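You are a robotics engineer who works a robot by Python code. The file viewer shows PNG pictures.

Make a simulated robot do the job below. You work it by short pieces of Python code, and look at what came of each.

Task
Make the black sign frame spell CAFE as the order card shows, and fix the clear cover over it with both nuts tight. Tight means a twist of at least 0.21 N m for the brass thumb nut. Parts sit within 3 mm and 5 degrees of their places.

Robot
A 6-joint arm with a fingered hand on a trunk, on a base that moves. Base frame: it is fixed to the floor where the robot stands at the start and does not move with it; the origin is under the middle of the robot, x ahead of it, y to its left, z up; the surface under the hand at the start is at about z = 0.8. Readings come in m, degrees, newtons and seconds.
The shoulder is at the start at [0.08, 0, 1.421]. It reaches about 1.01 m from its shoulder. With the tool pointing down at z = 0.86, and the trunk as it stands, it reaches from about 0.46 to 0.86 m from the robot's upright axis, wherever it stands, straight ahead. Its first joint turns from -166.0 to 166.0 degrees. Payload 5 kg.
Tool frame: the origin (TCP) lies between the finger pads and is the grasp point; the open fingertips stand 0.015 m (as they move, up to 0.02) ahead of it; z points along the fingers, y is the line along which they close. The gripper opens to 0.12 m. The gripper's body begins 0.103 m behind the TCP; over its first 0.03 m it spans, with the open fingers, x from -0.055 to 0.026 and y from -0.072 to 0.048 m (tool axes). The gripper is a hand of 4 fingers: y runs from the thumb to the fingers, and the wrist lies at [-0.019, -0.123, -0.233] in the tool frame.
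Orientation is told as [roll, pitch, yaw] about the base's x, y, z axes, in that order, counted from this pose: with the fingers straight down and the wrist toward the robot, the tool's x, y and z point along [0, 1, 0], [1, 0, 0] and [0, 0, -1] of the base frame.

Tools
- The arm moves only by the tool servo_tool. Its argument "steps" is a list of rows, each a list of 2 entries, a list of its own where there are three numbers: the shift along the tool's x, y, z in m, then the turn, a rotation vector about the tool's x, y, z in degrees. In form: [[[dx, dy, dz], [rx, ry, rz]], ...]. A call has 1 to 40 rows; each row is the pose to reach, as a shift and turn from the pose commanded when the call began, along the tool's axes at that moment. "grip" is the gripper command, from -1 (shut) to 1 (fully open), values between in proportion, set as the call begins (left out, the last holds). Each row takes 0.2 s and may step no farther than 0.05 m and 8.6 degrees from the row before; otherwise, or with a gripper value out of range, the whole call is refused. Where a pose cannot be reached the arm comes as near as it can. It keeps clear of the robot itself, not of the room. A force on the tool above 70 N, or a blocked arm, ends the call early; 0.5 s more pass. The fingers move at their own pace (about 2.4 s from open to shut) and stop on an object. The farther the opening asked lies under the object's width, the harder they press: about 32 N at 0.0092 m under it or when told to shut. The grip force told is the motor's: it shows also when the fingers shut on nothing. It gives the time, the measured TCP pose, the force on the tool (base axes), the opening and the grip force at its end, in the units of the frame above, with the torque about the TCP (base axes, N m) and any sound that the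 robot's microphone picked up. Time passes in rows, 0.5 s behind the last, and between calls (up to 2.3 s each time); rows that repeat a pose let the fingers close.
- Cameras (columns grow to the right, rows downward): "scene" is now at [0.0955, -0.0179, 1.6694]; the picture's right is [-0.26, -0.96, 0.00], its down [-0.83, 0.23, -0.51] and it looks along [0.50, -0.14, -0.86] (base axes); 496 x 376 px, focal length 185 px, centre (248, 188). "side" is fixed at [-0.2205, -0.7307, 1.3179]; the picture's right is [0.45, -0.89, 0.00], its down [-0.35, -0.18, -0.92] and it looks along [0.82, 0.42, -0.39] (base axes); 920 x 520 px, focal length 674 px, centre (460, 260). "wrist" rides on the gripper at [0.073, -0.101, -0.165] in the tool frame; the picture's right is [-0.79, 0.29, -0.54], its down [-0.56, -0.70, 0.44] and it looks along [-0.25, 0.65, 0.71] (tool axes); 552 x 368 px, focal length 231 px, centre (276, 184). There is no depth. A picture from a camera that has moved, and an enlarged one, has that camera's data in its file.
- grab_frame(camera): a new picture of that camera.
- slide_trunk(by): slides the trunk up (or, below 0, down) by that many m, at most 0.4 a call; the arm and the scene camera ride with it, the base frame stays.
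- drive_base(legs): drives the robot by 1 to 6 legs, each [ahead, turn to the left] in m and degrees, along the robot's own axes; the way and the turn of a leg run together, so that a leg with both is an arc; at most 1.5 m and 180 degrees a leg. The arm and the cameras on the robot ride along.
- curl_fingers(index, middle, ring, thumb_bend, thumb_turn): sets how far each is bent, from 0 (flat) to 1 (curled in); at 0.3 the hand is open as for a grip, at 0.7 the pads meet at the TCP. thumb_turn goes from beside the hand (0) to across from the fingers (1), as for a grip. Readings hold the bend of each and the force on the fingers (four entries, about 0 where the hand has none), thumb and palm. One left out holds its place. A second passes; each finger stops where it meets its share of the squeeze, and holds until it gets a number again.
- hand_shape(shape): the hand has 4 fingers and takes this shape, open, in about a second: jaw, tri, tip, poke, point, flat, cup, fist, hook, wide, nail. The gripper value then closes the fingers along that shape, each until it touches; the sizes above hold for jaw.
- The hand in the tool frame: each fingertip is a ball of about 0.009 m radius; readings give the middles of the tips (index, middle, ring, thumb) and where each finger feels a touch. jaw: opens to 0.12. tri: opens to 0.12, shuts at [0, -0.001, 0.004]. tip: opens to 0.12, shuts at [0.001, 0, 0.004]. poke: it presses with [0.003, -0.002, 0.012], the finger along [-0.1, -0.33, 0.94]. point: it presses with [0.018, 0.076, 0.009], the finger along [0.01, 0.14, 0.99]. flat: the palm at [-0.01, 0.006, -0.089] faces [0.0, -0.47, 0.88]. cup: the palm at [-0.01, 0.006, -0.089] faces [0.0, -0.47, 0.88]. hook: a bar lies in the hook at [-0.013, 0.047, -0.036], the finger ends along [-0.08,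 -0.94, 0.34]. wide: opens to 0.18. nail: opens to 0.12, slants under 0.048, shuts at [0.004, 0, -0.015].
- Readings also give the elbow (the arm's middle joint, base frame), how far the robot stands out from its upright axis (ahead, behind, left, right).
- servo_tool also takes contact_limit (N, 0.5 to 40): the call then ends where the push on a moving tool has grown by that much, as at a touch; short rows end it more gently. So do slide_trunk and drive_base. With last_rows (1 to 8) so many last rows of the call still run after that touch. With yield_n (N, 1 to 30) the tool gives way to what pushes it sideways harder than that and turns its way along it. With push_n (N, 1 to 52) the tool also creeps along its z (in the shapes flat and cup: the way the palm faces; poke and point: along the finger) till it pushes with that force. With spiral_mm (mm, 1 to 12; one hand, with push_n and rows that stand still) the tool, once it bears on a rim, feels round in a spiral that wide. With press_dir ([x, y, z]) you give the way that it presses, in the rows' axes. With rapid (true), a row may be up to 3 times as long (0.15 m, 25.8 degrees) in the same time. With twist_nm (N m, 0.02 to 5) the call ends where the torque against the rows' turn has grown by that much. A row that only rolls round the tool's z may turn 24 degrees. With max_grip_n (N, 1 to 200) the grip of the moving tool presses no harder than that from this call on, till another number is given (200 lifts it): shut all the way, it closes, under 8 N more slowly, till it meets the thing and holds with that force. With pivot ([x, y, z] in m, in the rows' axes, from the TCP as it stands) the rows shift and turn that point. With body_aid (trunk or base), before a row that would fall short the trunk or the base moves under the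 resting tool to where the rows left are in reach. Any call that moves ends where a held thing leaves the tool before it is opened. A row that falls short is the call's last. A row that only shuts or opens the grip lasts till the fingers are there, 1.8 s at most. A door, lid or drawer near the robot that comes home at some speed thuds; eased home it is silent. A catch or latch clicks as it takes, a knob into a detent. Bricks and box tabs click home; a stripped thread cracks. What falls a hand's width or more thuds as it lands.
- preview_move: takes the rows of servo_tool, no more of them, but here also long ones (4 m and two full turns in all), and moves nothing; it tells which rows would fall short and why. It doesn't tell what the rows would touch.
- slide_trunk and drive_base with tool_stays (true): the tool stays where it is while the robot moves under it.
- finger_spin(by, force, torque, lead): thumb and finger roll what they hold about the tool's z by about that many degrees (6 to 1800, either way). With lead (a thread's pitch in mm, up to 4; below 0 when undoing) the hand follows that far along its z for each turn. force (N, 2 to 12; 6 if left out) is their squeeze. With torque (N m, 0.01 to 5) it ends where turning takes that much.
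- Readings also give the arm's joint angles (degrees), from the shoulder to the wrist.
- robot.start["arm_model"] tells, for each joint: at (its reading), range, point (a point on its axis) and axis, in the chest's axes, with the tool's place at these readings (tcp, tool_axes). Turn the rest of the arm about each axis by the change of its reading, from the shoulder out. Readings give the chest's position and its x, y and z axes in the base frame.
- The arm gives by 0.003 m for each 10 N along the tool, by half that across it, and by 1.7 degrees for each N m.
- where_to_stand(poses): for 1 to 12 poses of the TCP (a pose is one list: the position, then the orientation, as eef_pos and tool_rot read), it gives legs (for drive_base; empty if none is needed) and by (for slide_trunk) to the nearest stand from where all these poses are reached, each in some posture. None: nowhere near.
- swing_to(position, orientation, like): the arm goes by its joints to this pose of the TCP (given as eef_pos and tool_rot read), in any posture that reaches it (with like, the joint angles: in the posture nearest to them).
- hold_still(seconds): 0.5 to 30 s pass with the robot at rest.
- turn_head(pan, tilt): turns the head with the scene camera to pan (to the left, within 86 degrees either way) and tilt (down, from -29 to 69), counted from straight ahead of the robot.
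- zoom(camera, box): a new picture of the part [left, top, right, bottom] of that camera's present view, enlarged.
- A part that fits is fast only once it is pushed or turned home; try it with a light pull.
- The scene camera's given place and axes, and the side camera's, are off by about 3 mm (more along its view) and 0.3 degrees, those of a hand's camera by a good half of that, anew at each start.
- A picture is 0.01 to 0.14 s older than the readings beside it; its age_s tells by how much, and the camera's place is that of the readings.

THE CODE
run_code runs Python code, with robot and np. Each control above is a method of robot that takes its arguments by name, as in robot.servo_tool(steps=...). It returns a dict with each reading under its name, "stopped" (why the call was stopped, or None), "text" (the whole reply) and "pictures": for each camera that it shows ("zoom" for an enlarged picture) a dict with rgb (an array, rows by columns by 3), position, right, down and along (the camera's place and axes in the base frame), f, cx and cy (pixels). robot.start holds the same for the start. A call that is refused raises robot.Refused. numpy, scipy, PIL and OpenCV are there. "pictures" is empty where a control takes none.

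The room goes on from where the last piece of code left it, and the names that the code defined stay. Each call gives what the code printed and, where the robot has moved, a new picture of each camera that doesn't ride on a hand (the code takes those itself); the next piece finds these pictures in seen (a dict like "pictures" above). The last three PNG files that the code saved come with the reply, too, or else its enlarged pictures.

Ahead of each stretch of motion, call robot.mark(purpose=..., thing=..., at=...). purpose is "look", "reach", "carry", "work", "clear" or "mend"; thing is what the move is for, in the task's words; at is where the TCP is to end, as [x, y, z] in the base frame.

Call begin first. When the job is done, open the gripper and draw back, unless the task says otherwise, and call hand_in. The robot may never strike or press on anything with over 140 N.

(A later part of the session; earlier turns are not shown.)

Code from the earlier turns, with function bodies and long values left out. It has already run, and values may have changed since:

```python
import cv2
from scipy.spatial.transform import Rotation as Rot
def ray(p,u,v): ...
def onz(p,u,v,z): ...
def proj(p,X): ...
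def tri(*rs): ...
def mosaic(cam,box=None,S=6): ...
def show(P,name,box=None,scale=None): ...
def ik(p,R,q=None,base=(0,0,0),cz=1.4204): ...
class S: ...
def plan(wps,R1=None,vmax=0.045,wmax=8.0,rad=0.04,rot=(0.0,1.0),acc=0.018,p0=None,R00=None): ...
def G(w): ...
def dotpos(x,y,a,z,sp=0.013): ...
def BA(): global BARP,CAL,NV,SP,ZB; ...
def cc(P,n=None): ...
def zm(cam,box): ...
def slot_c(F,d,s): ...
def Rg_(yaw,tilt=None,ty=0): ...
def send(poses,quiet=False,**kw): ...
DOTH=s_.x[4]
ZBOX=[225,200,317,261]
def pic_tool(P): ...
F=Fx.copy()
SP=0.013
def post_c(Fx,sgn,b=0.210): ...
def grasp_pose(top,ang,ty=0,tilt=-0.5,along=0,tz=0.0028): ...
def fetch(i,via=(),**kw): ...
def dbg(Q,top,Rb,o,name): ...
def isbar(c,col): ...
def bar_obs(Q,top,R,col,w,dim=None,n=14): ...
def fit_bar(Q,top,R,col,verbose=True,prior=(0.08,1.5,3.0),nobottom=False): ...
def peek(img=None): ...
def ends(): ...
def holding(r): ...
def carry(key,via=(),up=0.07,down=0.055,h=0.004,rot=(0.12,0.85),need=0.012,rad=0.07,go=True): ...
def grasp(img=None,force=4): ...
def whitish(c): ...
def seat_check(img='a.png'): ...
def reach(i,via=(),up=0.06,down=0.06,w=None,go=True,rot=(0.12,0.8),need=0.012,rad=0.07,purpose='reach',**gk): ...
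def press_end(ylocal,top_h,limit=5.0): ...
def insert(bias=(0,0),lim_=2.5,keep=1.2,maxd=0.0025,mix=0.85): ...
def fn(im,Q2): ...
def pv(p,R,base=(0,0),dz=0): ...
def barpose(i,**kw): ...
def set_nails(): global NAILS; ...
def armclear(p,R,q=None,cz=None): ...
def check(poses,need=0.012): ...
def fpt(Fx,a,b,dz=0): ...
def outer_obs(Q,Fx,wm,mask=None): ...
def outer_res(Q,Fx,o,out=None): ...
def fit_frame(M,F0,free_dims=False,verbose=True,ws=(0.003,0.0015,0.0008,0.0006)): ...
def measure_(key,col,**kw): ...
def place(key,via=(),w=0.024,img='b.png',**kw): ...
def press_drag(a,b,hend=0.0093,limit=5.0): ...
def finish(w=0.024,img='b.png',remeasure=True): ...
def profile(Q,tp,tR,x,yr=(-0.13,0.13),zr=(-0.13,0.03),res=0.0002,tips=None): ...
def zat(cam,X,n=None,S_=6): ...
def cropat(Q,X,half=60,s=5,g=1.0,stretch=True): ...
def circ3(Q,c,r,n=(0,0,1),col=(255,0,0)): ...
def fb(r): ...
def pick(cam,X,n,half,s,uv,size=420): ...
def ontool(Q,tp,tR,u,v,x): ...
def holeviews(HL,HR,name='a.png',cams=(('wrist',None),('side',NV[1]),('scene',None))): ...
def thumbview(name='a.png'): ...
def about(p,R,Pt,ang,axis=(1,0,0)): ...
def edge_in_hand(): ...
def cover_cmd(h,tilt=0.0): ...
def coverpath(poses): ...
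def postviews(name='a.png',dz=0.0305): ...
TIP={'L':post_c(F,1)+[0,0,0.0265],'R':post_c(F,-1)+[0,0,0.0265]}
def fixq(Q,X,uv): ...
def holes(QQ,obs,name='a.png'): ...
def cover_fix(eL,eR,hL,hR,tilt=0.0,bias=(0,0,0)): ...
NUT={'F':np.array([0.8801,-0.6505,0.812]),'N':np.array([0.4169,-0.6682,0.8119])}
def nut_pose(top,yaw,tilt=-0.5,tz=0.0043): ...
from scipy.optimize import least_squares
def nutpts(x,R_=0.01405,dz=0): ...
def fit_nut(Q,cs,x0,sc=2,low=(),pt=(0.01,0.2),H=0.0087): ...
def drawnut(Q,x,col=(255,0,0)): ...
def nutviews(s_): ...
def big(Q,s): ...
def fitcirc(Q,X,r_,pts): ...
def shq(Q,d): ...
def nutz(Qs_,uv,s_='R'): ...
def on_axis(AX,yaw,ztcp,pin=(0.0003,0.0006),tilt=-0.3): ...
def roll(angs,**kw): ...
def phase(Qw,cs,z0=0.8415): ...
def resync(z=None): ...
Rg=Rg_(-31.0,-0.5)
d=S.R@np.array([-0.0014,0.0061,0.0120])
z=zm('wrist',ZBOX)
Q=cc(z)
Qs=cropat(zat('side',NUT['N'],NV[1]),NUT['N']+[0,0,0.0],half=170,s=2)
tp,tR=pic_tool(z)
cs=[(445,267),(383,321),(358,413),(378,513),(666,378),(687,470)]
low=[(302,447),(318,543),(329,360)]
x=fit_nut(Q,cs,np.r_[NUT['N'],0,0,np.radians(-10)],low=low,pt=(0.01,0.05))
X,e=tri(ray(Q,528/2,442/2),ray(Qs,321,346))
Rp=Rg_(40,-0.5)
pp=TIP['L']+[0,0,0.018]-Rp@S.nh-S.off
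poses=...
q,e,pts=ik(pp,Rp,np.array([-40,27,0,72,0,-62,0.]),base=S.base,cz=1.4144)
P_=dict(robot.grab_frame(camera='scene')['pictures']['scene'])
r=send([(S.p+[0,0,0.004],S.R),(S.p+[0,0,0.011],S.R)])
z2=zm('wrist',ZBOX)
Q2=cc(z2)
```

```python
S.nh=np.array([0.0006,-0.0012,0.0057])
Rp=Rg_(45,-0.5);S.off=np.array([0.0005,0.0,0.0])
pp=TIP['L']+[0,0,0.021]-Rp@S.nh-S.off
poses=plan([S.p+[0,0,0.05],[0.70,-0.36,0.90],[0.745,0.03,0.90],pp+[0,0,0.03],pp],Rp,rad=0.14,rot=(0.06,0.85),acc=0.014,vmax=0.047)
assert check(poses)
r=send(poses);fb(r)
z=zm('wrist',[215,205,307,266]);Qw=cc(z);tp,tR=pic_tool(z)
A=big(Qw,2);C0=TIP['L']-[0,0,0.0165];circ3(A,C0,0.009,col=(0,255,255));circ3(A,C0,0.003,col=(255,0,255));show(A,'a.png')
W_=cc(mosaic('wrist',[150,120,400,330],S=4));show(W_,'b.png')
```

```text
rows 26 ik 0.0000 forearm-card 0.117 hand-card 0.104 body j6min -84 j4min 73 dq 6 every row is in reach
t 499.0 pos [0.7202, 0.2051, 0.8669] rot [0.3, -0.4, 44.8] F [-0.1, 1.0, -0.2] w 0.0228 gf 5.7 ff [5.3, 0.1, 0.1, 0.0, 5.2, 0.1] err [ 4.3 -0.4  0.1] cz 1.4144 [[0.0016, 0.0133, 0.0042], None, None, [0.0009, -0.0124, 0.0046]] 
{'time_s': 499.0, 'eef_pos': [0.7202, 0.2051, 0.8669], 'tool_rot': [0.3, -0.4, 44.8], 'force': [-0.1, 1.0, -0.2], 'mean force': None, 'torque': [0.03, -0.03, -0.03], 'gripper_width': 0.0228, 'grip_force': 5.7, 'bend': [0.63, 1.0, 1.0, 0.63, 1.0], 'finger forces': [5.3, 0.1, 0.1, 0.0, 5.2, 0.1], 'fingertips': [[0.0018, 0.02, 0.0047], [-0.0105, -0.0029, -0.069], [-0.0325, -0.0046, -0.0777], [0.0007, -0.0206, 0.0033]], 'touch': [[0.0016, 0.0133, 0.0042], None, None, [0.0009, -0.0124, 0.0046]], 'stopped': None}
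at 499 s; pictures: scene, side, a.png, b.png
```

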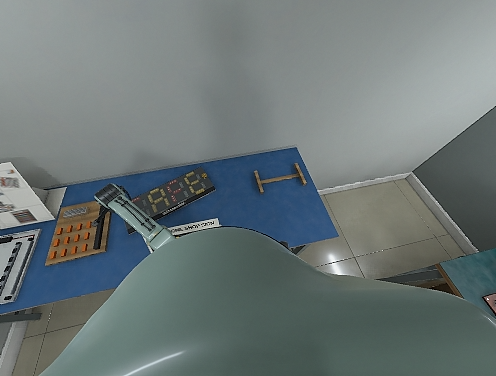

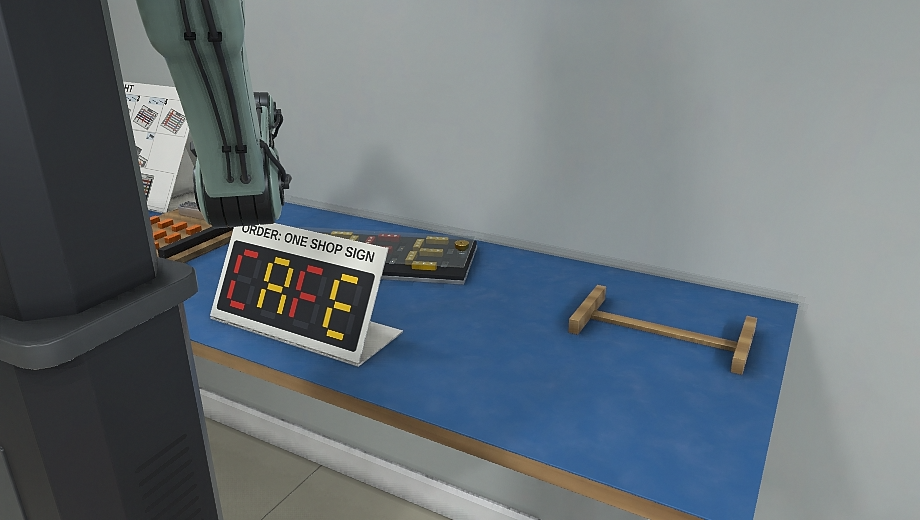

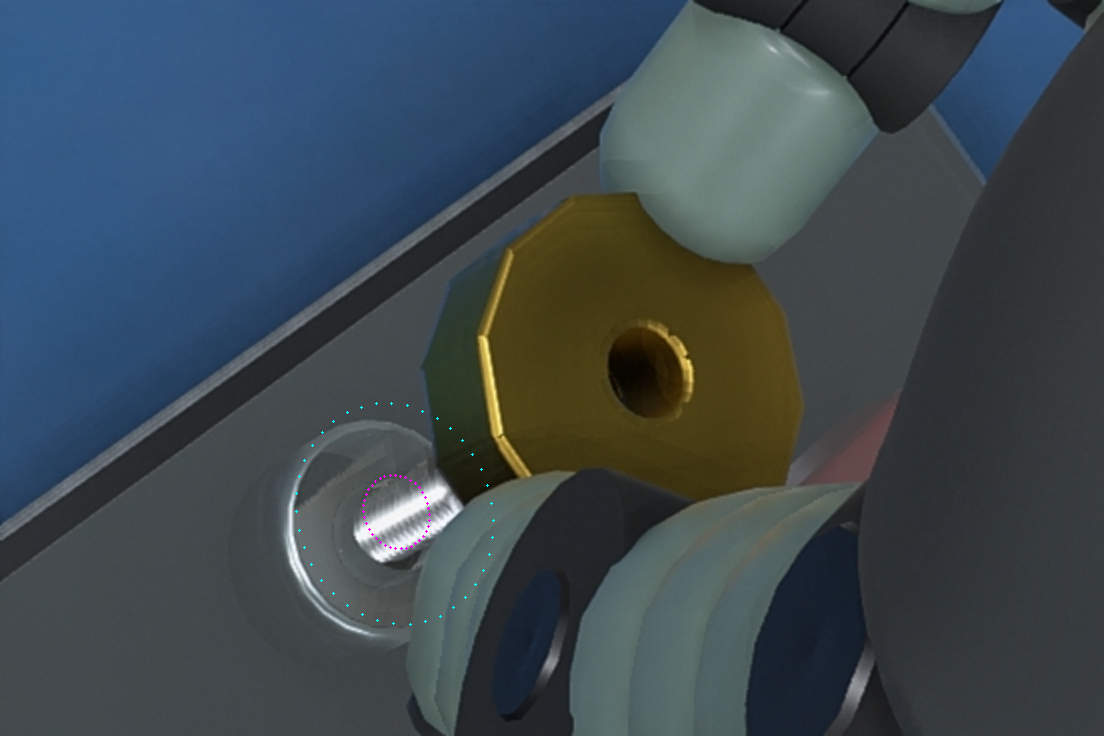

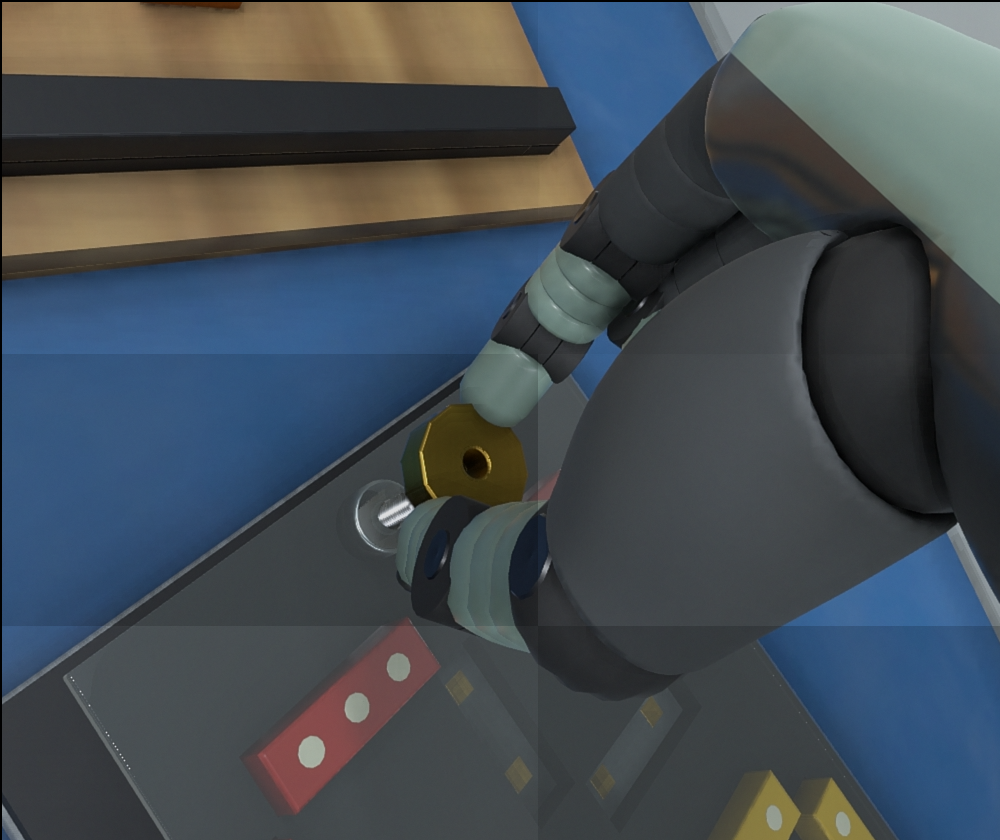

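```python
def dots_of(key):
    C,v=slot_c(F,*key);return dotpos(C[0],C[1],F[2]-v*np.pi/2,0.8236+DOTH,SP)
obs=[]
for key,uvs in ((('C','e'),[(398.5,667),(357,707.5),(311.5,751.5)]),(('A','f'),[(773.5,817.5)]),(('A','a'),[(843,823.5)])):
    D=dots_of(key);U=proj(W_,D);print(key,np.round(U,1))
    for uv in uvs: obs.append((D[np.argmin(np.linalg.norm(U-uv,axis=1))],np.array(uv)))
col=np.array([(377,420),(340,426),(310,446),(292,478),(285,520),(296,572),(325,616),(368,639),(405,640),(415,430)],float)
foot=np.array([(353,527),(360,548),(383,565)],float)
A=big(Qw,2);t_=np.linspace(0,2*np.pi,720)[:,None];circ_=np.c_[np.cos(t_),np.sin(t_),0*t_]
def res(d,wd=1):
    U=proj(A,C0+d+0.009*circ_);V=proj(A,C0+d+0.003*circ_)
    out=[np.min(np.linalg.norm(U-p,axis=1))/2 for p in col]+[np.min(np.linalg.norm(V-p,axis=1))/3 for p in foot]
    for X,uv in obs: out+=list((proj(W_,X+d)-uv)/2.0*wd)
    return np.r_[out,(d[2]+0.0003)/0.0006]
for wd in (0,1):
    s=least_squares(res,[-0.001,0,0.0],x_scale=1e-3,diff_step=None,args=(wd,));print(wd,np.round(s.x*1e3,2),np.round(s.fun,1))
dfr=s.x
cs=[(571,197),(508,250),(479,336),(497,437),(785,316),(804,406)]
low=[(423,370),(440,468),(450,285)]
def fitn(zin):
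    return fit_nut(Qw,cs,np.r_[tp[:2],tp[2]-zin,0,0,np.radians(-9.7+76)],low=low,pt=(0.0003,0.05))
for zin in (0.005,0.006):
    x=fitn(zin);print('in tool',np.round(tR.T@(x[:3]-tp)*1e3,2),'nut-tip',np.round((x[:3]-TIP['L']-dfr)*1e3,2))
    Xh=onz(Qw,650/2,370/2,x[2]);print('  by hole',np.round((Xh-TIP['L']-dfr)*1e3,2))
```

```text
('C', 'e') [[319.6 742. ]
 [364.  698.2]
 [404.7 658.2]]
('A', 'f') [[736.1 893.3]
 [757.8 850.6]
 [778.  811.1]]
('A', 'a') [[901.  894.9]
 [873.  855. ]
 [845.2 815.5]]
0 [-1.32 -0.94 -0.31] [ 0.4  0.3  1.   0.2  0.4  0.5  0.6  0.3  0.4  0.7  0.3  0.4  0.1  0.  -0.   0.  -0.   0.  -0.   0.  -0.   0.  -0.  -0. ]
1 [-1.49 -0.95 -0.16] [ 0.3  0.2  0.8  0.2  0.8  1.   0.2  0.   0.5  0.5  0.6  0.7  0.2  0.9 -1.   1.1 -1.   1.4 -0.8  1.2  0.   0.3 -0.9  0.2]
nut [0.7169 0.2054 0.8608] tilt [0.43 0.54] phase 64.5 rms 1.04 sd [0.18 0.05 0.27 0.43 0.37 0.21]
in tool [ 0.91 -0.97  5.54] nut-tip [ 3.23  1.24 20.83]
  by hole [ 3.46  1.43 20.83]
nut [0.7174 0.2055 0.86  ] tilt [0.44 0.24] phase 64.4 rms 0.79 sd [0.19 0.05 0.27 0.43 0.37 0.21]
in tool [ 0.61 -0.52  6.34] nut-tip [ 3.76  1.35 20.04]
  by hole [ 4.03  1.52 20.04]
at 499 s; pictures: none, as the robot has not moved
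```

```python
d=np.array([-0.0037,-0.0014,-0.0042])
r=send([(S.p+d*[0.75,0.75,0.45],S.R),(S.p+d,S.R)]);fb(r)
z=zm('wrist',[215,205,307,266]);Qw=cc(z);tp,tR=pic_tool(z)
A=big(Qw,2);circ3(A,C0+dfr,0.009,col=(0,255,255));circ3(A,C0+dfr,0.003,col=(255,0,255));show(A,'a.png');print(tp)
```

```text
t 499.6 pos [0.7143, 0.2036, 0.8624] rot [0.4, -0.4, 44.8] F [0.4, 0.3, -0.2] w 0.0228 gf 6.1 ff [5.5, 0.0, 0.1, 0.0, 5.4, 0.0] err [ 2.1 -0.5 -0.2] cz 1.4144 [[0.0014, 0.0127, 0.0046], None, None, [0.0011, -0.0131, 0.0051]] 
{'time_s': 499.6, 'eef_pos': [0.7143, 0.2036, 0.8624], 'tool_rot': [0.4, -0.4, 44.8], 'force': [0.4, 0.3, -0.2], 'mean force': None, 'torque': [-0.03, -0.03, 0.05], 'gripper_width': 0.0228, 'grip_force': 6.1, 'bend': [0.63, 1.0, 1.0, 0.63, 1.0], 'finger forces': [5.5, 0.0, 0.1, 0.0, 5.4, 0.0], 'fingertips': [[0.0018, 0.02, 0.0047], [-0.0105, -0.0029, -0.069], [-0.0325, -0.0046, -0.0777], [0.0007, -0.0206, 0.0033]], 'touch': [[0.0014, 0.0127, 0.0046], None, None, [0.0011, -0.0131, 0.0051]], 'stopped': None}
[0.7145 0.2036 0.8619]
at 500 s; pictures: scene, side, a.png
```

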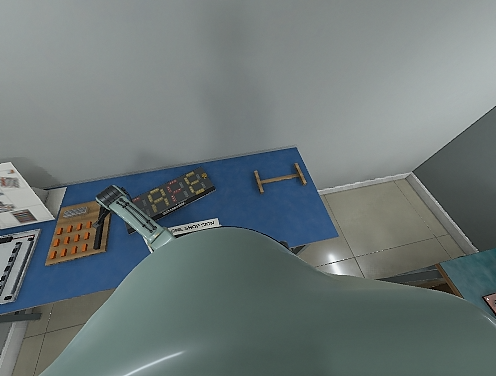

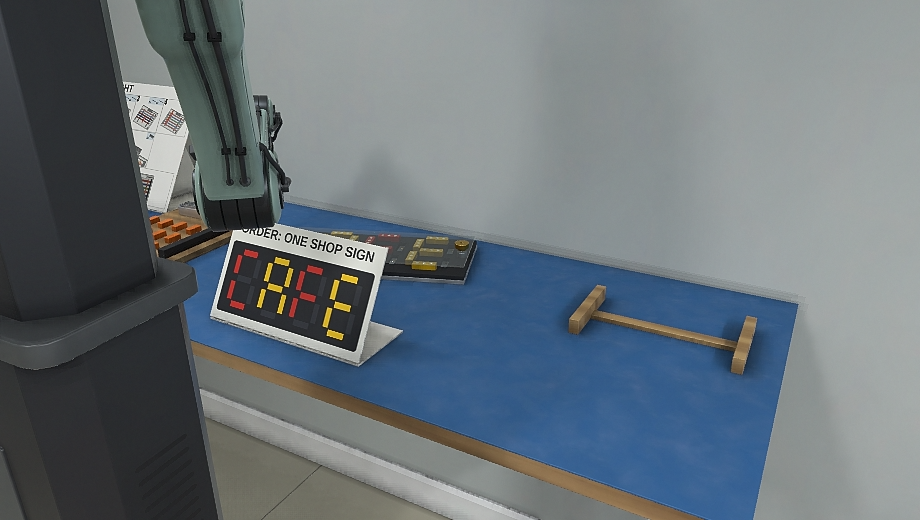

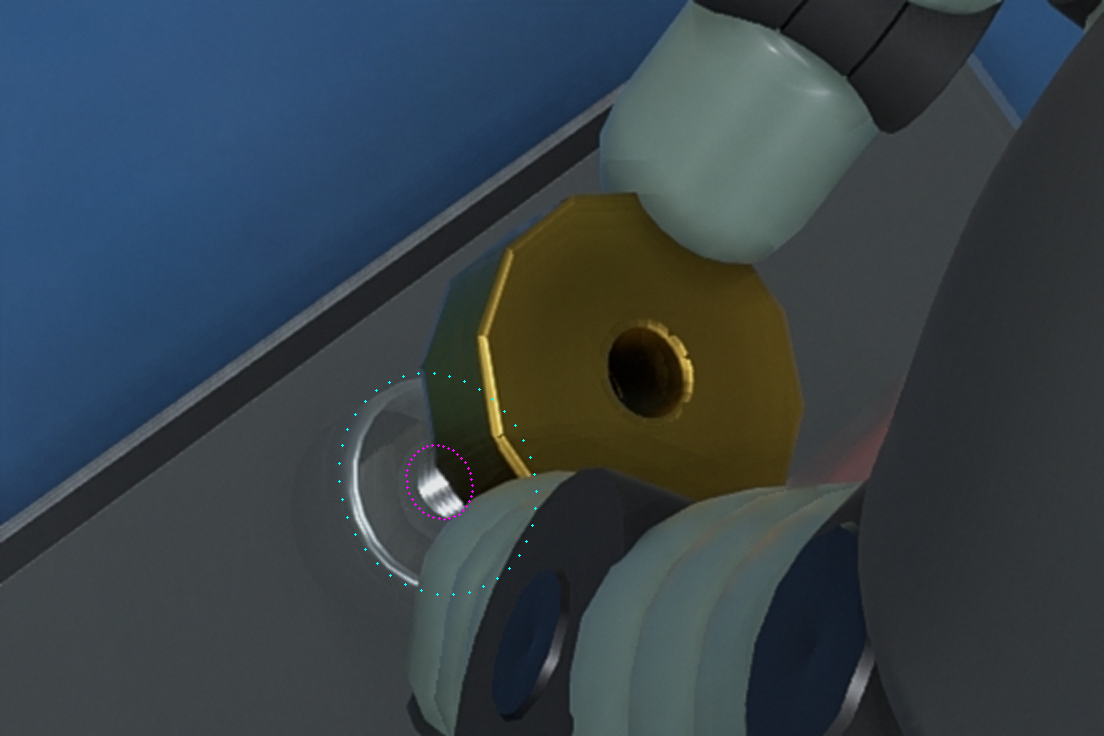

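```python
A=big(Qw,2)
col=np.array([(421,378),(385,389),(361,418),(349,465),(352,512),(375,557),(415,587)],float);foot=np.array([(418,490),(428,510),(450,519)],float)
W_=cc(mosaic('wrist',[150,120,400,330],S=4))
# refine the dots by their bright centroids
def dotc(P,uv,r_=20):
    im=np.asarray(P['rgb']).astype(float);u,v=int(uv[0]),int(uv[1]);w=im[v-r_:v+r_,u-r_:u+r_,2];m=(w>(w.max()+np.percentile(w,30))/2).astype(np.uint8)
    n,lab,st,ce=cv2.connectedComponentsWithStats(m);k=1+np.argmax(st[1:,4]);return ce[k]+[u-r_+0.5,v-r_+0.5]
obs=[]
for key,ks in ((('C','e'),(0,1,2)),(('A','f'),(2,)),(('A','a'),(2,))):
    D=dots_of(key)
    for k in ks:
        uv=proj(W_,D[k]+dfr)
        if uv[1]<W_['rgb'].shape[0]-20: obs.append((D[k],dotc(W_,uv)));print(key,np.round(uv,1),np.round(obs[-1][1],1))
for wd in (0,1):
    s=least_squares(res,[-0.001,0,0.0],x_scale=1e-3,args=(wd,));print(wd,np.round(s.x*1e3,2),np.round(s.fun,1))
dfr=s.x
for zin in (0.005,0.006):
    x=fitn(zin);print('in tool',np.round(tR.T@(x[:3]-tp)*1e3,2),'nut-tip',np.round((x[:3]-TIP['L']-dfr)*1e3,2))
    Xh=onz(Qw,650/2,370/2,x[2]);print('  by hole',np.round((Xh-TIP['L']-dfr)*1e3,2))
```

```text
('C', 'e') [335.4 731.8] [336.6 734.6]
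('C', 'e') [379.6 688.3] [381.  691.1]
('C', 'e') [419.9 648.5] [421.4 651.4]
('A', 'f') [793.3 805. ] [793.5 804.4]
('A', 'a') [860.4 809.9] [861.4 810.9]
0 [-0.85 -1.22 -0.27] [ 0.9  1.   0.2  0.9  0.3  0.9  0.2  0.9  0.4  0.5  0.  -0.   0.  -0.   0.  -0.   0.   0.   0.  -0.   0.1]
1 [-1.01 -1.28 -0.09] [ 0.6  1.1  0.2  1.1  0.1  0.5  0.3  1.1  0.7  0.8  0.8 -1.1  0.6 -1.1  0.4 -1.1  0.8  0.5  0.3 -0.3  0.4]
nut [0.7132 0.2036 0.8564] tilt [0.49 0.54] phase 64.6 rms 1.04 sd [0.18 0.05 0.27 0.43 0.37 0.21]
in tool [ 0.91 -0.97  5.54] nut-tip [-0.91 -0.17 16.37]
  by hole [-0.68  0.01 16.37]
nut [0.7137 0.2037 0.8556] tilt [0.49 0.25] phase 64.6 rms 0.79 sd [0.19 0.05 0.27 0.43 0.37 0.21]
in tool [ 0.61 -0.52  6.34] nut-tip [-0.38 -0.07 15.57]
  by hole [-0.11  0.1  15.57]
at 500 s; pictures: 1900_zoom.png, 1901_zoom.png, 1902_zoom.png
```

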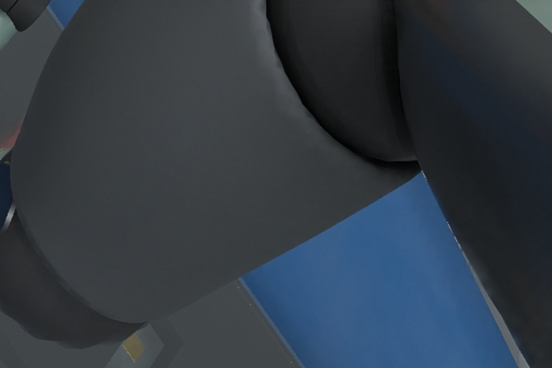

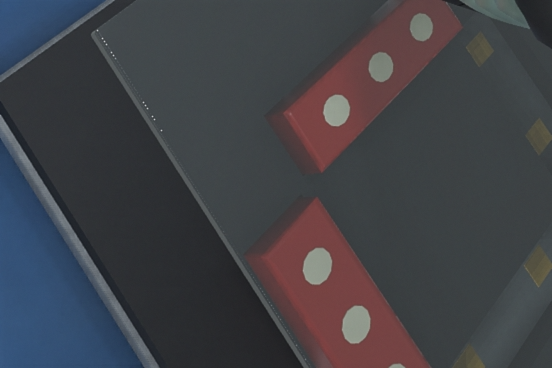

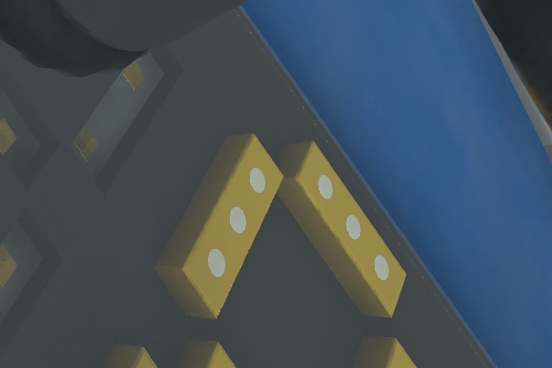

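```python
p0=S.p+[0.0003,0,0]
poses=[(p0-[0,0,d],S.R) for d in np.arange(1,13)*0.001]
r=send(poses,contact_limit=2.0);fb(r);print(S.p-p0)
z=zm('wrist',[215,205,307,266]);Qw=cc(z);tp,tR=pic_tool(z)
A=big(Qw,2);circ3(A,C0+dfr,0.009,col=(0,255,255));show(A,'a.png');print(tp)
```

```text
STOP: stopped in row 11: the force on the tool changed by as much as was asked; the commanded pose now lies on the row's line, as far along as the tool got
t 502.3 pos [0.7152, 0.2047, 0.8531] rot [0.4, -0.4, 44.8] F [0.3, 0.3, -1.9] w 0.0235 gf 5.6 ff [5.3, 0.0, 0.0, 0.2, 5.1, 0.1] err [2.7 0.6 0. ] cz 1.4144 [[0.0017, 0.0136, 0.0048], None, None, [0.0003, -0.0134, 0.0042]] 
{'time_s': 502.3, 'eef_pos': [0.7152, 0.2047, 0.8531], 'tool_rot': [0.4, -0.4, 44.8], 'force': [0.3, 0.3, -1.9], 'mean force': None, 'torque': [0.0, 0.0, 0.0], 'gripper_width': 0.0235, 'grip_force': 5.6, 'bend': [0.62, 1.0, 1.0, 0.62, 1.0], 'finger forces': [5.3, 0.0, 0.0, 0.2, 5.1, 0.1], 'fingertips': [[0.0018, 0.02, 0.0047], [-0.0105, -0.0029, -0.069], [-0.0325, -0.0046, -0.0777], [0.0003, -0.0206, 0.0033]], 'touch': [[0.0017, 0.0136, 0.0048], None, None, [0.0003, -0.0134, 0.0042]], 'stopped': "stopped in row 11: the force on the tool changed by as much as was asked; the commanded pose now lies on the row's line, as far along as the tool got"}
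[ 0.      0.     -0.0095]
[0.7152 0.205  0.8532]
at 502 s; pictures: scene, side, a.png
```

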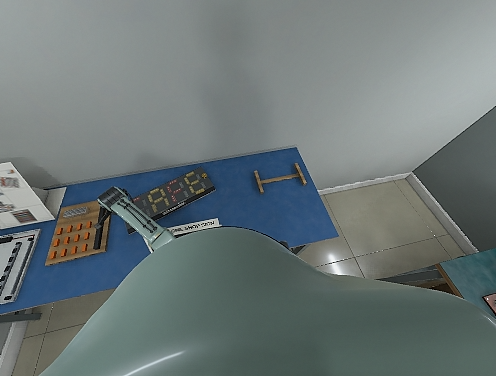

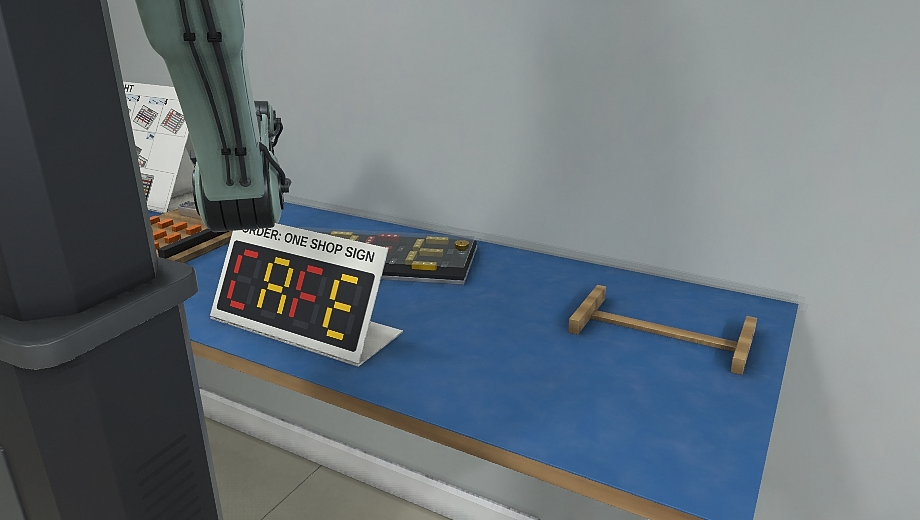

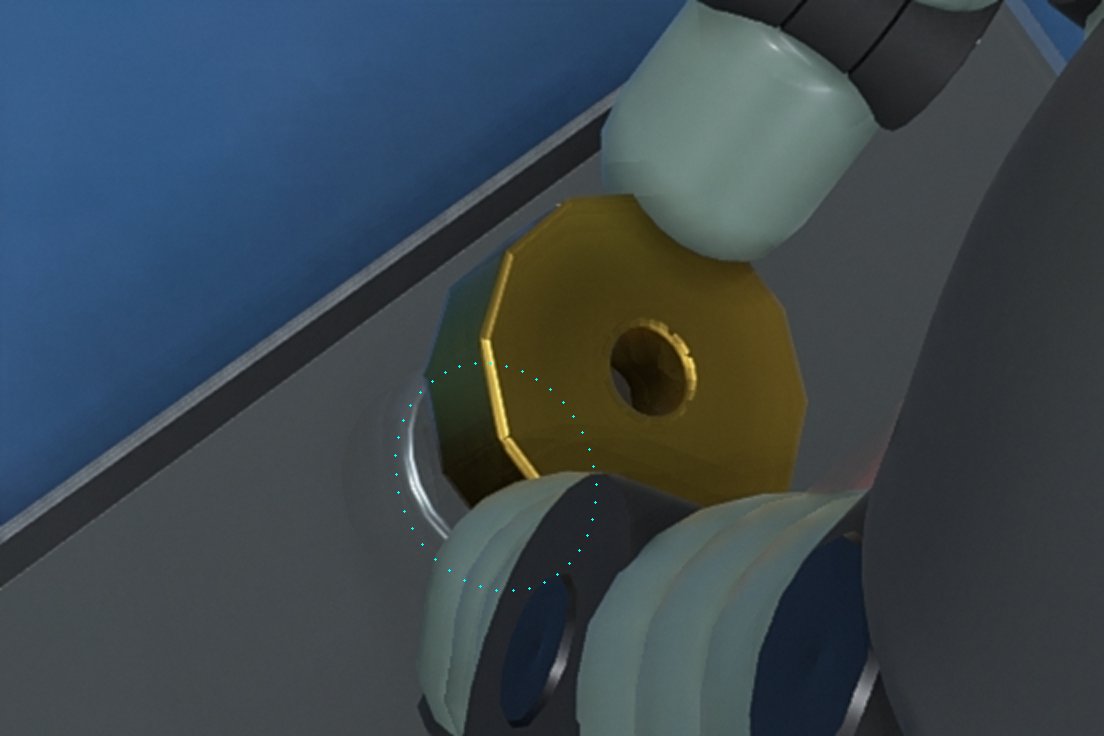

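```python
robot.mark(purpose='work',thing='second brass thumb nut',at=[0.715,0.205,0.846])
r=robot.finger_spin(by=1120,lead=1.5,force=6);S.r=r;print(r['text'])
z=zm('wrist',[215,205,307,266]);Qw=cc(z);tp,tR=pic_tool(z)
A=big(Qw,2);circ3(A,C0+dfr,0.009,col=(0,255,255));show(A,'a.png');print(tp)
```

```text
time_s: 551.9
eef_pos: [0.7152, 0.2039, 0.8487]
tool_rot: [0.4, -0.4, 44.8]
force: [-0.2, -0.1, -0.9]
torque: [0.01, 0.0, 0.01]
gripper_width: 0.0323
grip_force: 0.0
shape: tip
bend: [0.6, 0.96, 0.97, 0.6, 1.0]
finger forces: [0.1, 0.1, 0.0, 0.1, 0.0, 0.1]
fingertips: [[0.006, 0.024, 0.0055], [-0.0109, -0.0029, -0.061], [-0.0326, -0.0056, -0.0698], [-0.0034, -0.0246, 0.003]]
joint angles: [-39.2, 26.7, 0.0, 72.0, 3.6, -61.4, -5.5]
elbow: [0.3787, -0.1184, 1.069]
trunk travel left (down, up): [-0.693, 0.147]
robot x, y, heading: [0.1321, -0.2583, 0.8]
stands out: [0.658, 0.296, 0.508, 0.338]
chest position: [0.1323, -0.2589, 1.4144]
chest axes: [[0.9999, 0.012, -0.0001], [-0.012, 0.9999, -0.0001], [0.0001, 0.0001, 1.0]]
head pan, tilt: [-15.3, 59.1]
fingers rolled: 1108.0
strokes: 25
stopped: it turns too hard, or the strokes slip, at about 0.16 N m
[0.7149 0.2042 0.8478]
at 552 s; pictures: scene, side, a.png
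```

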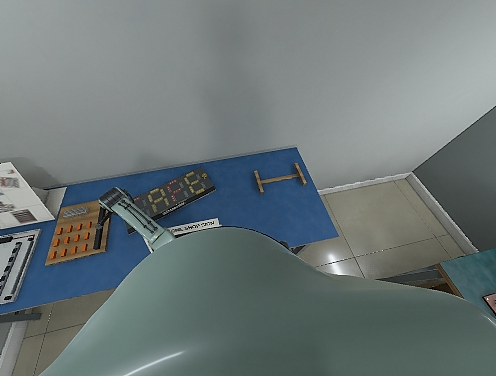

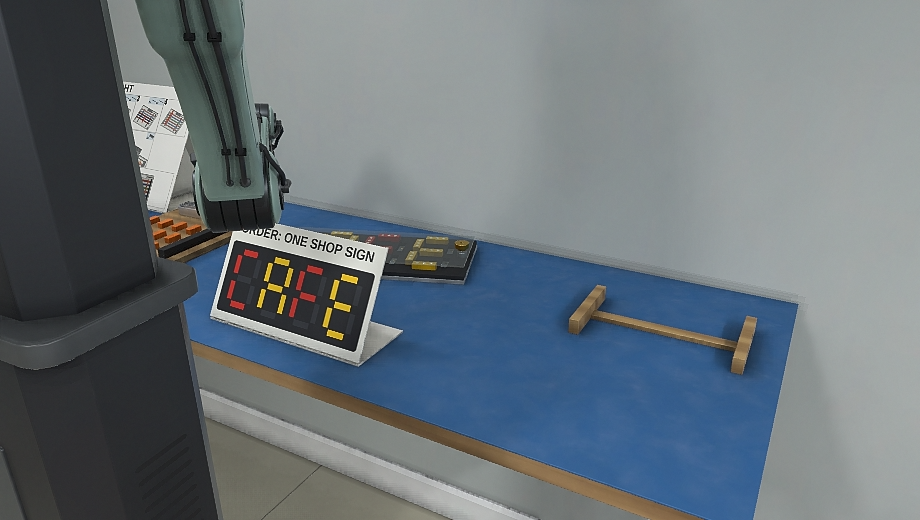

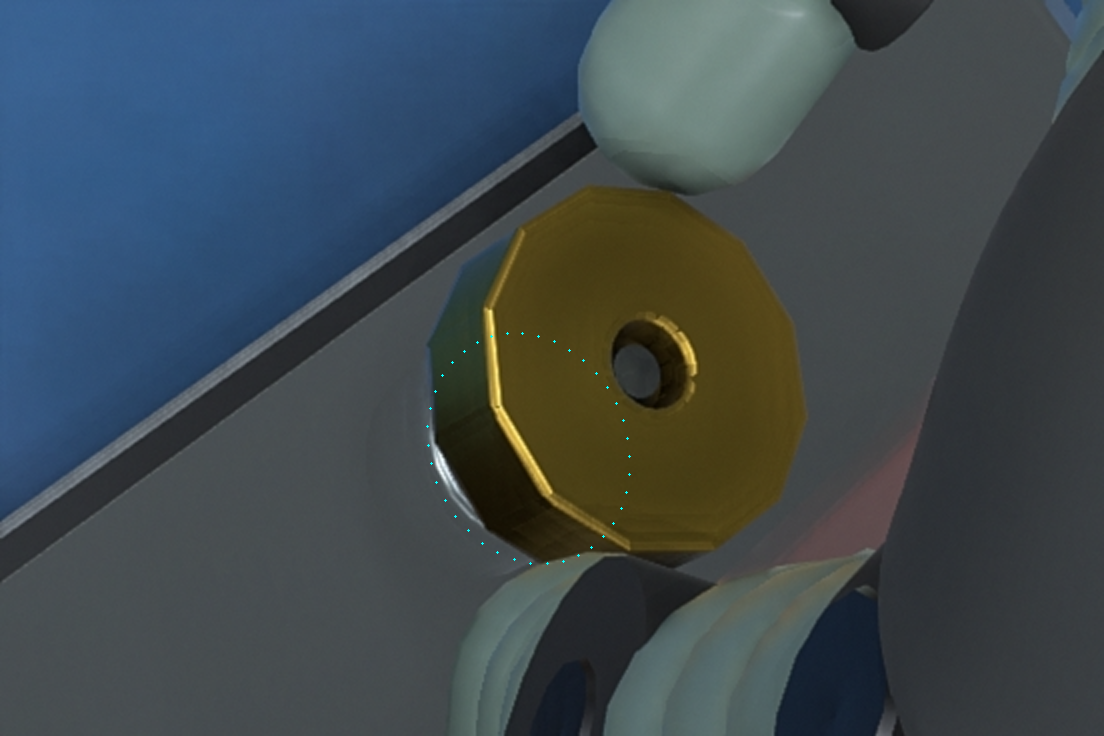

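```python
cs=[(585,186),(666,190),(742,239),(794,323),(807,417),(779,502),(716,551),(631,549),(547,498),(494,407),(484,308),(518,227)]
x=fit_nut(Qw,cs,np.r_[0.714,0.204,0.8415,0,0,np.radians(60)],pt=(0.01,0.003));print(tR.T@(x[:3]-tp),tp,S.r['eef_pos'])
Xw=onz(Qw,654/2,362/2,0.8423);print(tR.T@(Xw-tp))
```

```text
nut [0.7148 0.205  0.8411] tilt [-0.07  0.11] phase 58.8 rms 0.79 sd [0.29 0.06 0.41 0.16 0.16 0.14]
[0.0006 0.0004 0.0067] [0.7149 0.2042 0.8478] [0.7152, 0.2039, 0.8487]
[0.0008 0.     0.0055]
at 552 s; pictures: none, as the robot has not moved
```

```python
resync(z)
d=S.R@np.array([0.0003,-0.0001,0.0023])
r=send([(S.p+d,S.R)],grip=G(0.034))
r=send([(S.p,S.R)],grip=-1,max_grip_n=20);fb(r)
z=zm('wrist',[215,205,307,266]);Qw=cc(z);show(Qw,'a.png',scale=2)
```

```text
t 552.4 pos [0.7134, 0.2038, 0.8458] rot [0.4, -0.4, 44.8] F [-0.8, 0.1, -0.3] w 0.0348 gf 0.1 ff [0.1, 0.0, 0.1, 0.0, 0.0, 0.0] err [-1.4 -0.4 -0.1] cz 1.4144  
t 553.9 pos [0.7134, 0.204, 0.8453] rot [0.4, -0.4, 44.8] F [0.05, 0.27, 0.18] w 0.0245 gf 20.5 ff [17.2, 0.0, 0.0, 0.1, 17.6, 0.0] err [-1.4 -0.2 -0.6] cz 1.4144 [[0.0001, 0.0148, 0.0034], None, None, [0.0011, -0.0141, 0.003]] 
{'time_s': 553.9, 'eef_pos': [0.7134, 0.204, 0.8453], 'tool_rot': [0.4, -0.4, 44.8], 'force': [0.6, 0.7, 0.4], 'mean force': [0.05, 0.27, 0.18], 'torque': [-0.01, -0.02, 0.03], 'gripper_width': 0.0245, 'grip_force': 20.5, 'bend': [0.63, 0.98, 0.99, 0.62, 1.0], 'finger forces': [17.2, 0.0, 0.0, 0.1, 17.6, 0.0], 'fingertips': [[0.002, 0.0198, 0.0043], [-0.0111, -0.0046, -0.0638], [-0.0333, -0.0077, -0.0731], [0.0005, -0.0217, 0.0034]], 'touch': [[0.0001, 0.0148, 0.0034], None, None, [0.0011, -0.0141, 0.003]], 'stopped': None}
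at 554 s; pictures: scene, side, a.png
```

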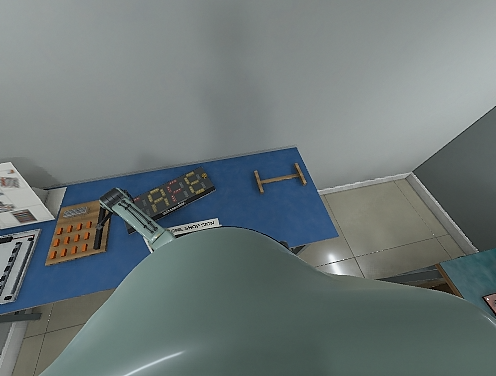

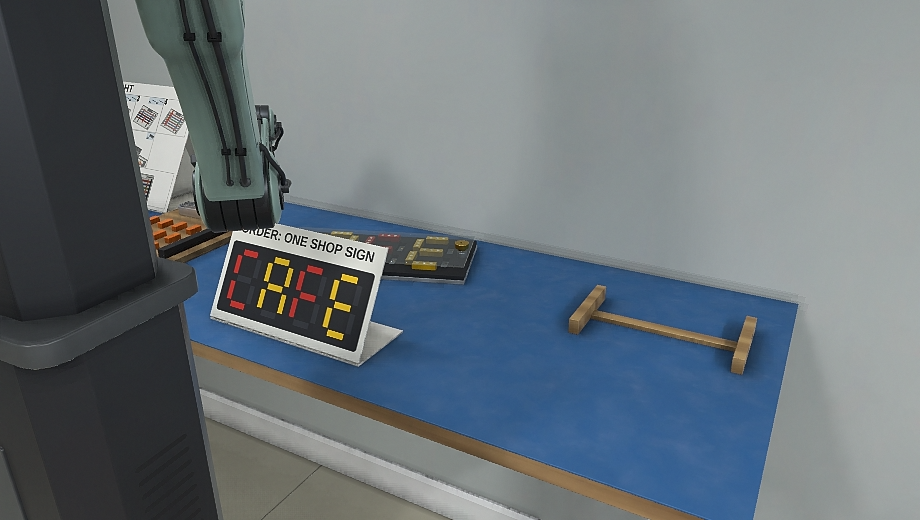

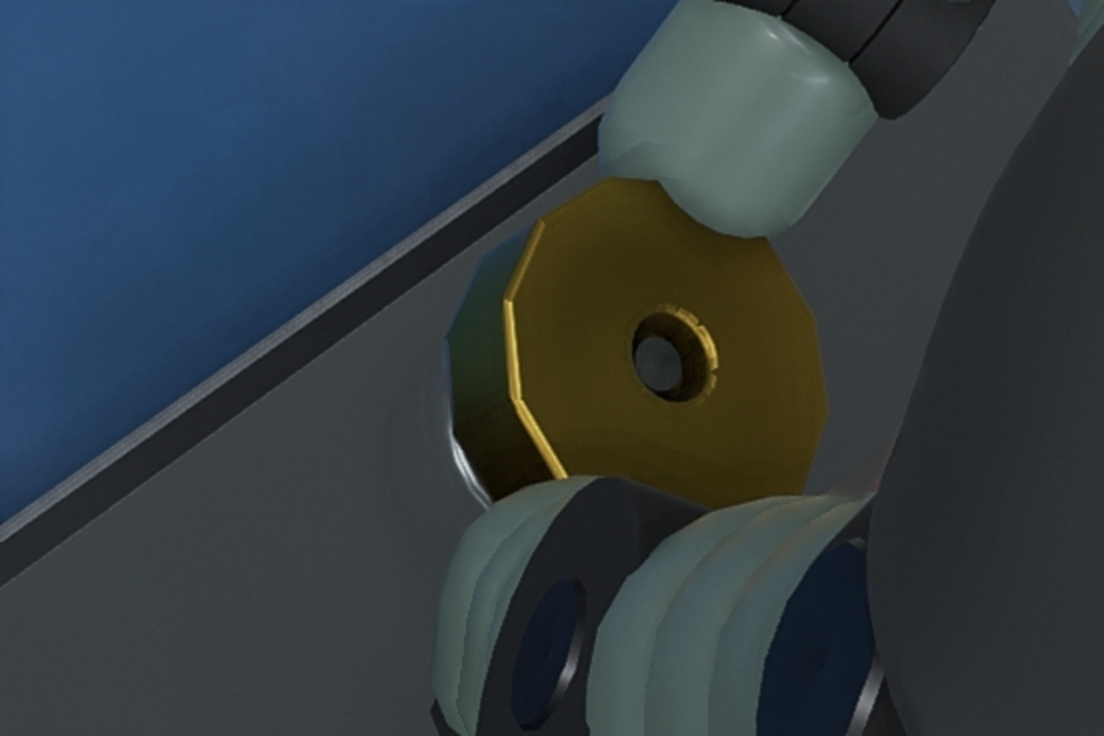

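```python
r=roll(list(np.arange(1,31)*2.0),twist_nm=0.27)
z=zm('wrist',[215,205,307,266]);Qw=cc(z);show(Qw,'a.png',scale=2)
```

```text
STOP stopped in row 26: the torque grew by the amount asked; the commanded pose is now the measured one
{'time_s': 562.2, 'eef_pos': [0.7132, 0.2038, 0.8457], 'tool_rot': [0.4, -0.3, -4.3], 'force': [0.2, -0.9, 0.8], 'mean force': None, 'torque': [0.03, -0.03, 0.31], 'gripper_width': 0.0226, 'grip_force': 19.5, 'bend': [0.63, 1.0, 1.0, 0.62, 1.0], 'finger forces': [18.9, 0.0, 0.1, 0.1, 19.2, 0.0], 'fingertips': [[0.0018, 0.0189, 0.0045], [-0.0105, -0.0022, -0.0693], [-0.0336, -0.0055, -0.0772], [0.0006, -0.02, 0.0028]], 'touch': [[0.001, 0.0137, 0.0043], None, None, [0.0019, -0.0127, 0.0033]], 'stopped': 'stopped in row 26: the torque grew by the amount asked; the commanded pose is now the measured one'}
turned 49.1
at 562 s; pictures: scene, side, a.png
```

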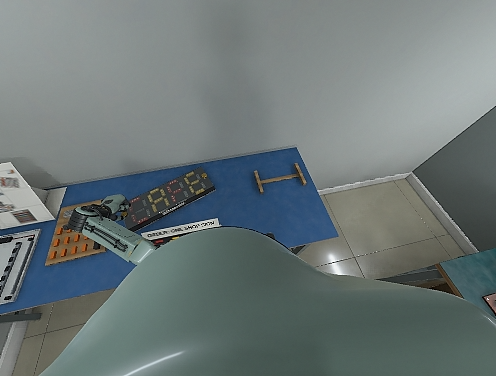

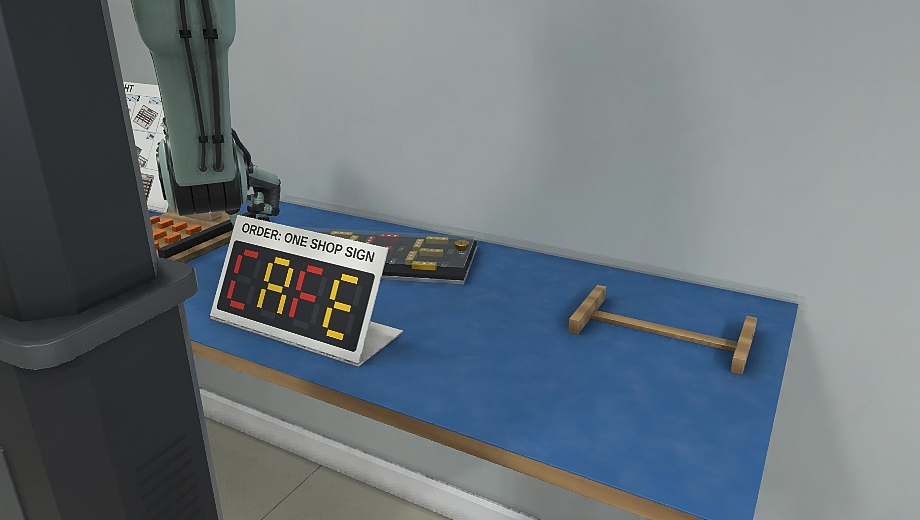

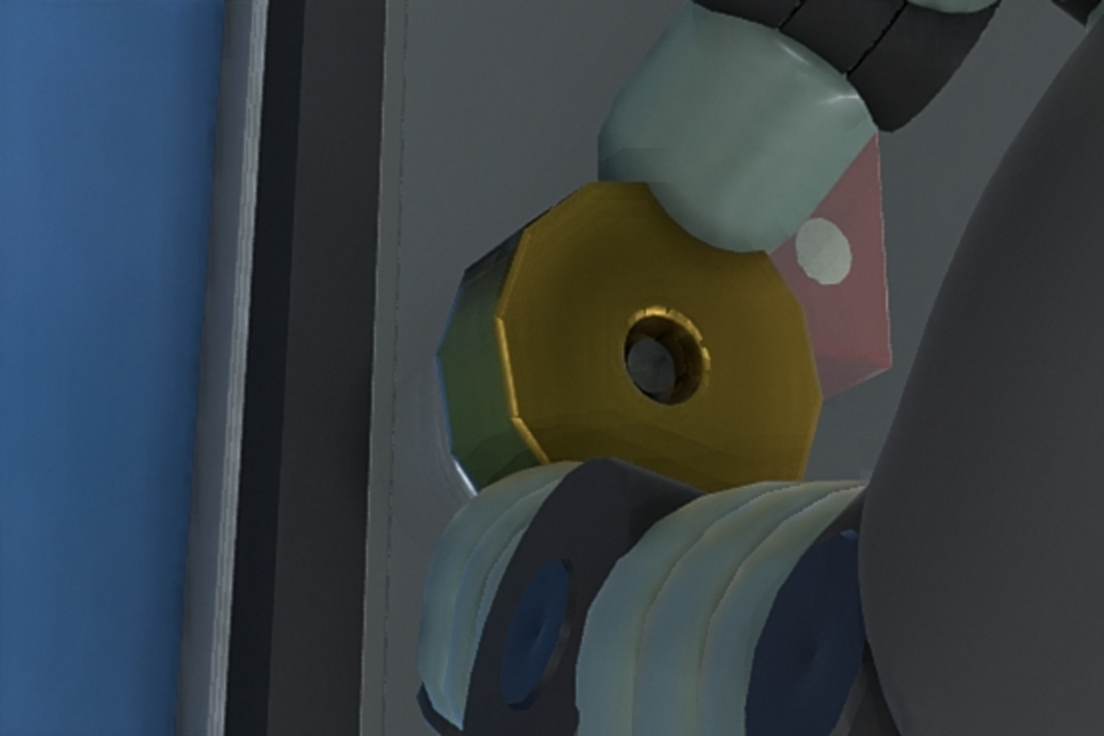

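```python
resync(z);p_s=S.p.copy()
end=np.array([0.58,0.29,1.03])
poses=[(p_s+[0,0,0.0005],S.R),(p_s+[0,0,0.005],S.R)]+plan([p_s+[0,0,0.09],end],Rg_(15,0),rad=0.06,rot=(0.3,1.0),p0=p_s+[0,0,0.005])
assert check(poses)
robot.mark(purpose='clear',thing='sign frame',at=list(map(float,end)))
r=send(poses,grip=1,max_grip_n=200);fb(r);print(r.get('sound'))
A=mosaic('scene',[110,150,240,250],S=6);show(A,'a.png',scale=1.6)
B=mosaic('side',[190,180,500,380],S=4);show(B,'b.png')
C_=mosaic('wrist',S=3);show(C_,'c.png')
```

```text
rows 11 ik 0.0000 forearm-card 0.128 hand-card 0.114 body j6min -97 j4min 63 dq 5 every row is in reach
t 567.1 pos [0.5812, 0.2923, 1.031] rot [0.2, 0.0, 14.2] F [0.9, 0.5, -0.6] w 0.118 gf 0.0 ff [0.1, 0.0, 0.1, 0.0, 0.0, 0.0] err [1.2 2.3 1. ] cz 1.4144  
{'time_s': 567.1, 'eef_pos': [0.5812, 0.2923, 1.031], 'tool_rot': [0.2, 0.0, 14.2], 'force': [0.9, 0.5, -0.6], 'mean force': None, 'torque': [-0.01, -0.03, -0.01], 'gripper_width': 0.118, 'grip_force': 0.0, 'bend': [0.3, 0.93, 0.95, 0.3, 0.97], 'finger forces': [0.1, 0.0, 0.1, 0.0, 0.0, 0.0], 'fingertips': [[-0.0006, 0.0672, 0.0044], [-0.0115, -0.0055, -0.0554], [-0.0328, -0.0076, -0.0663], [-0.0004, -0.0697, 0.0016]], 'touch': None, 'stopped': None}
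None
at 567 s; pictures: scene, side, a.png, b.png, c.png
```

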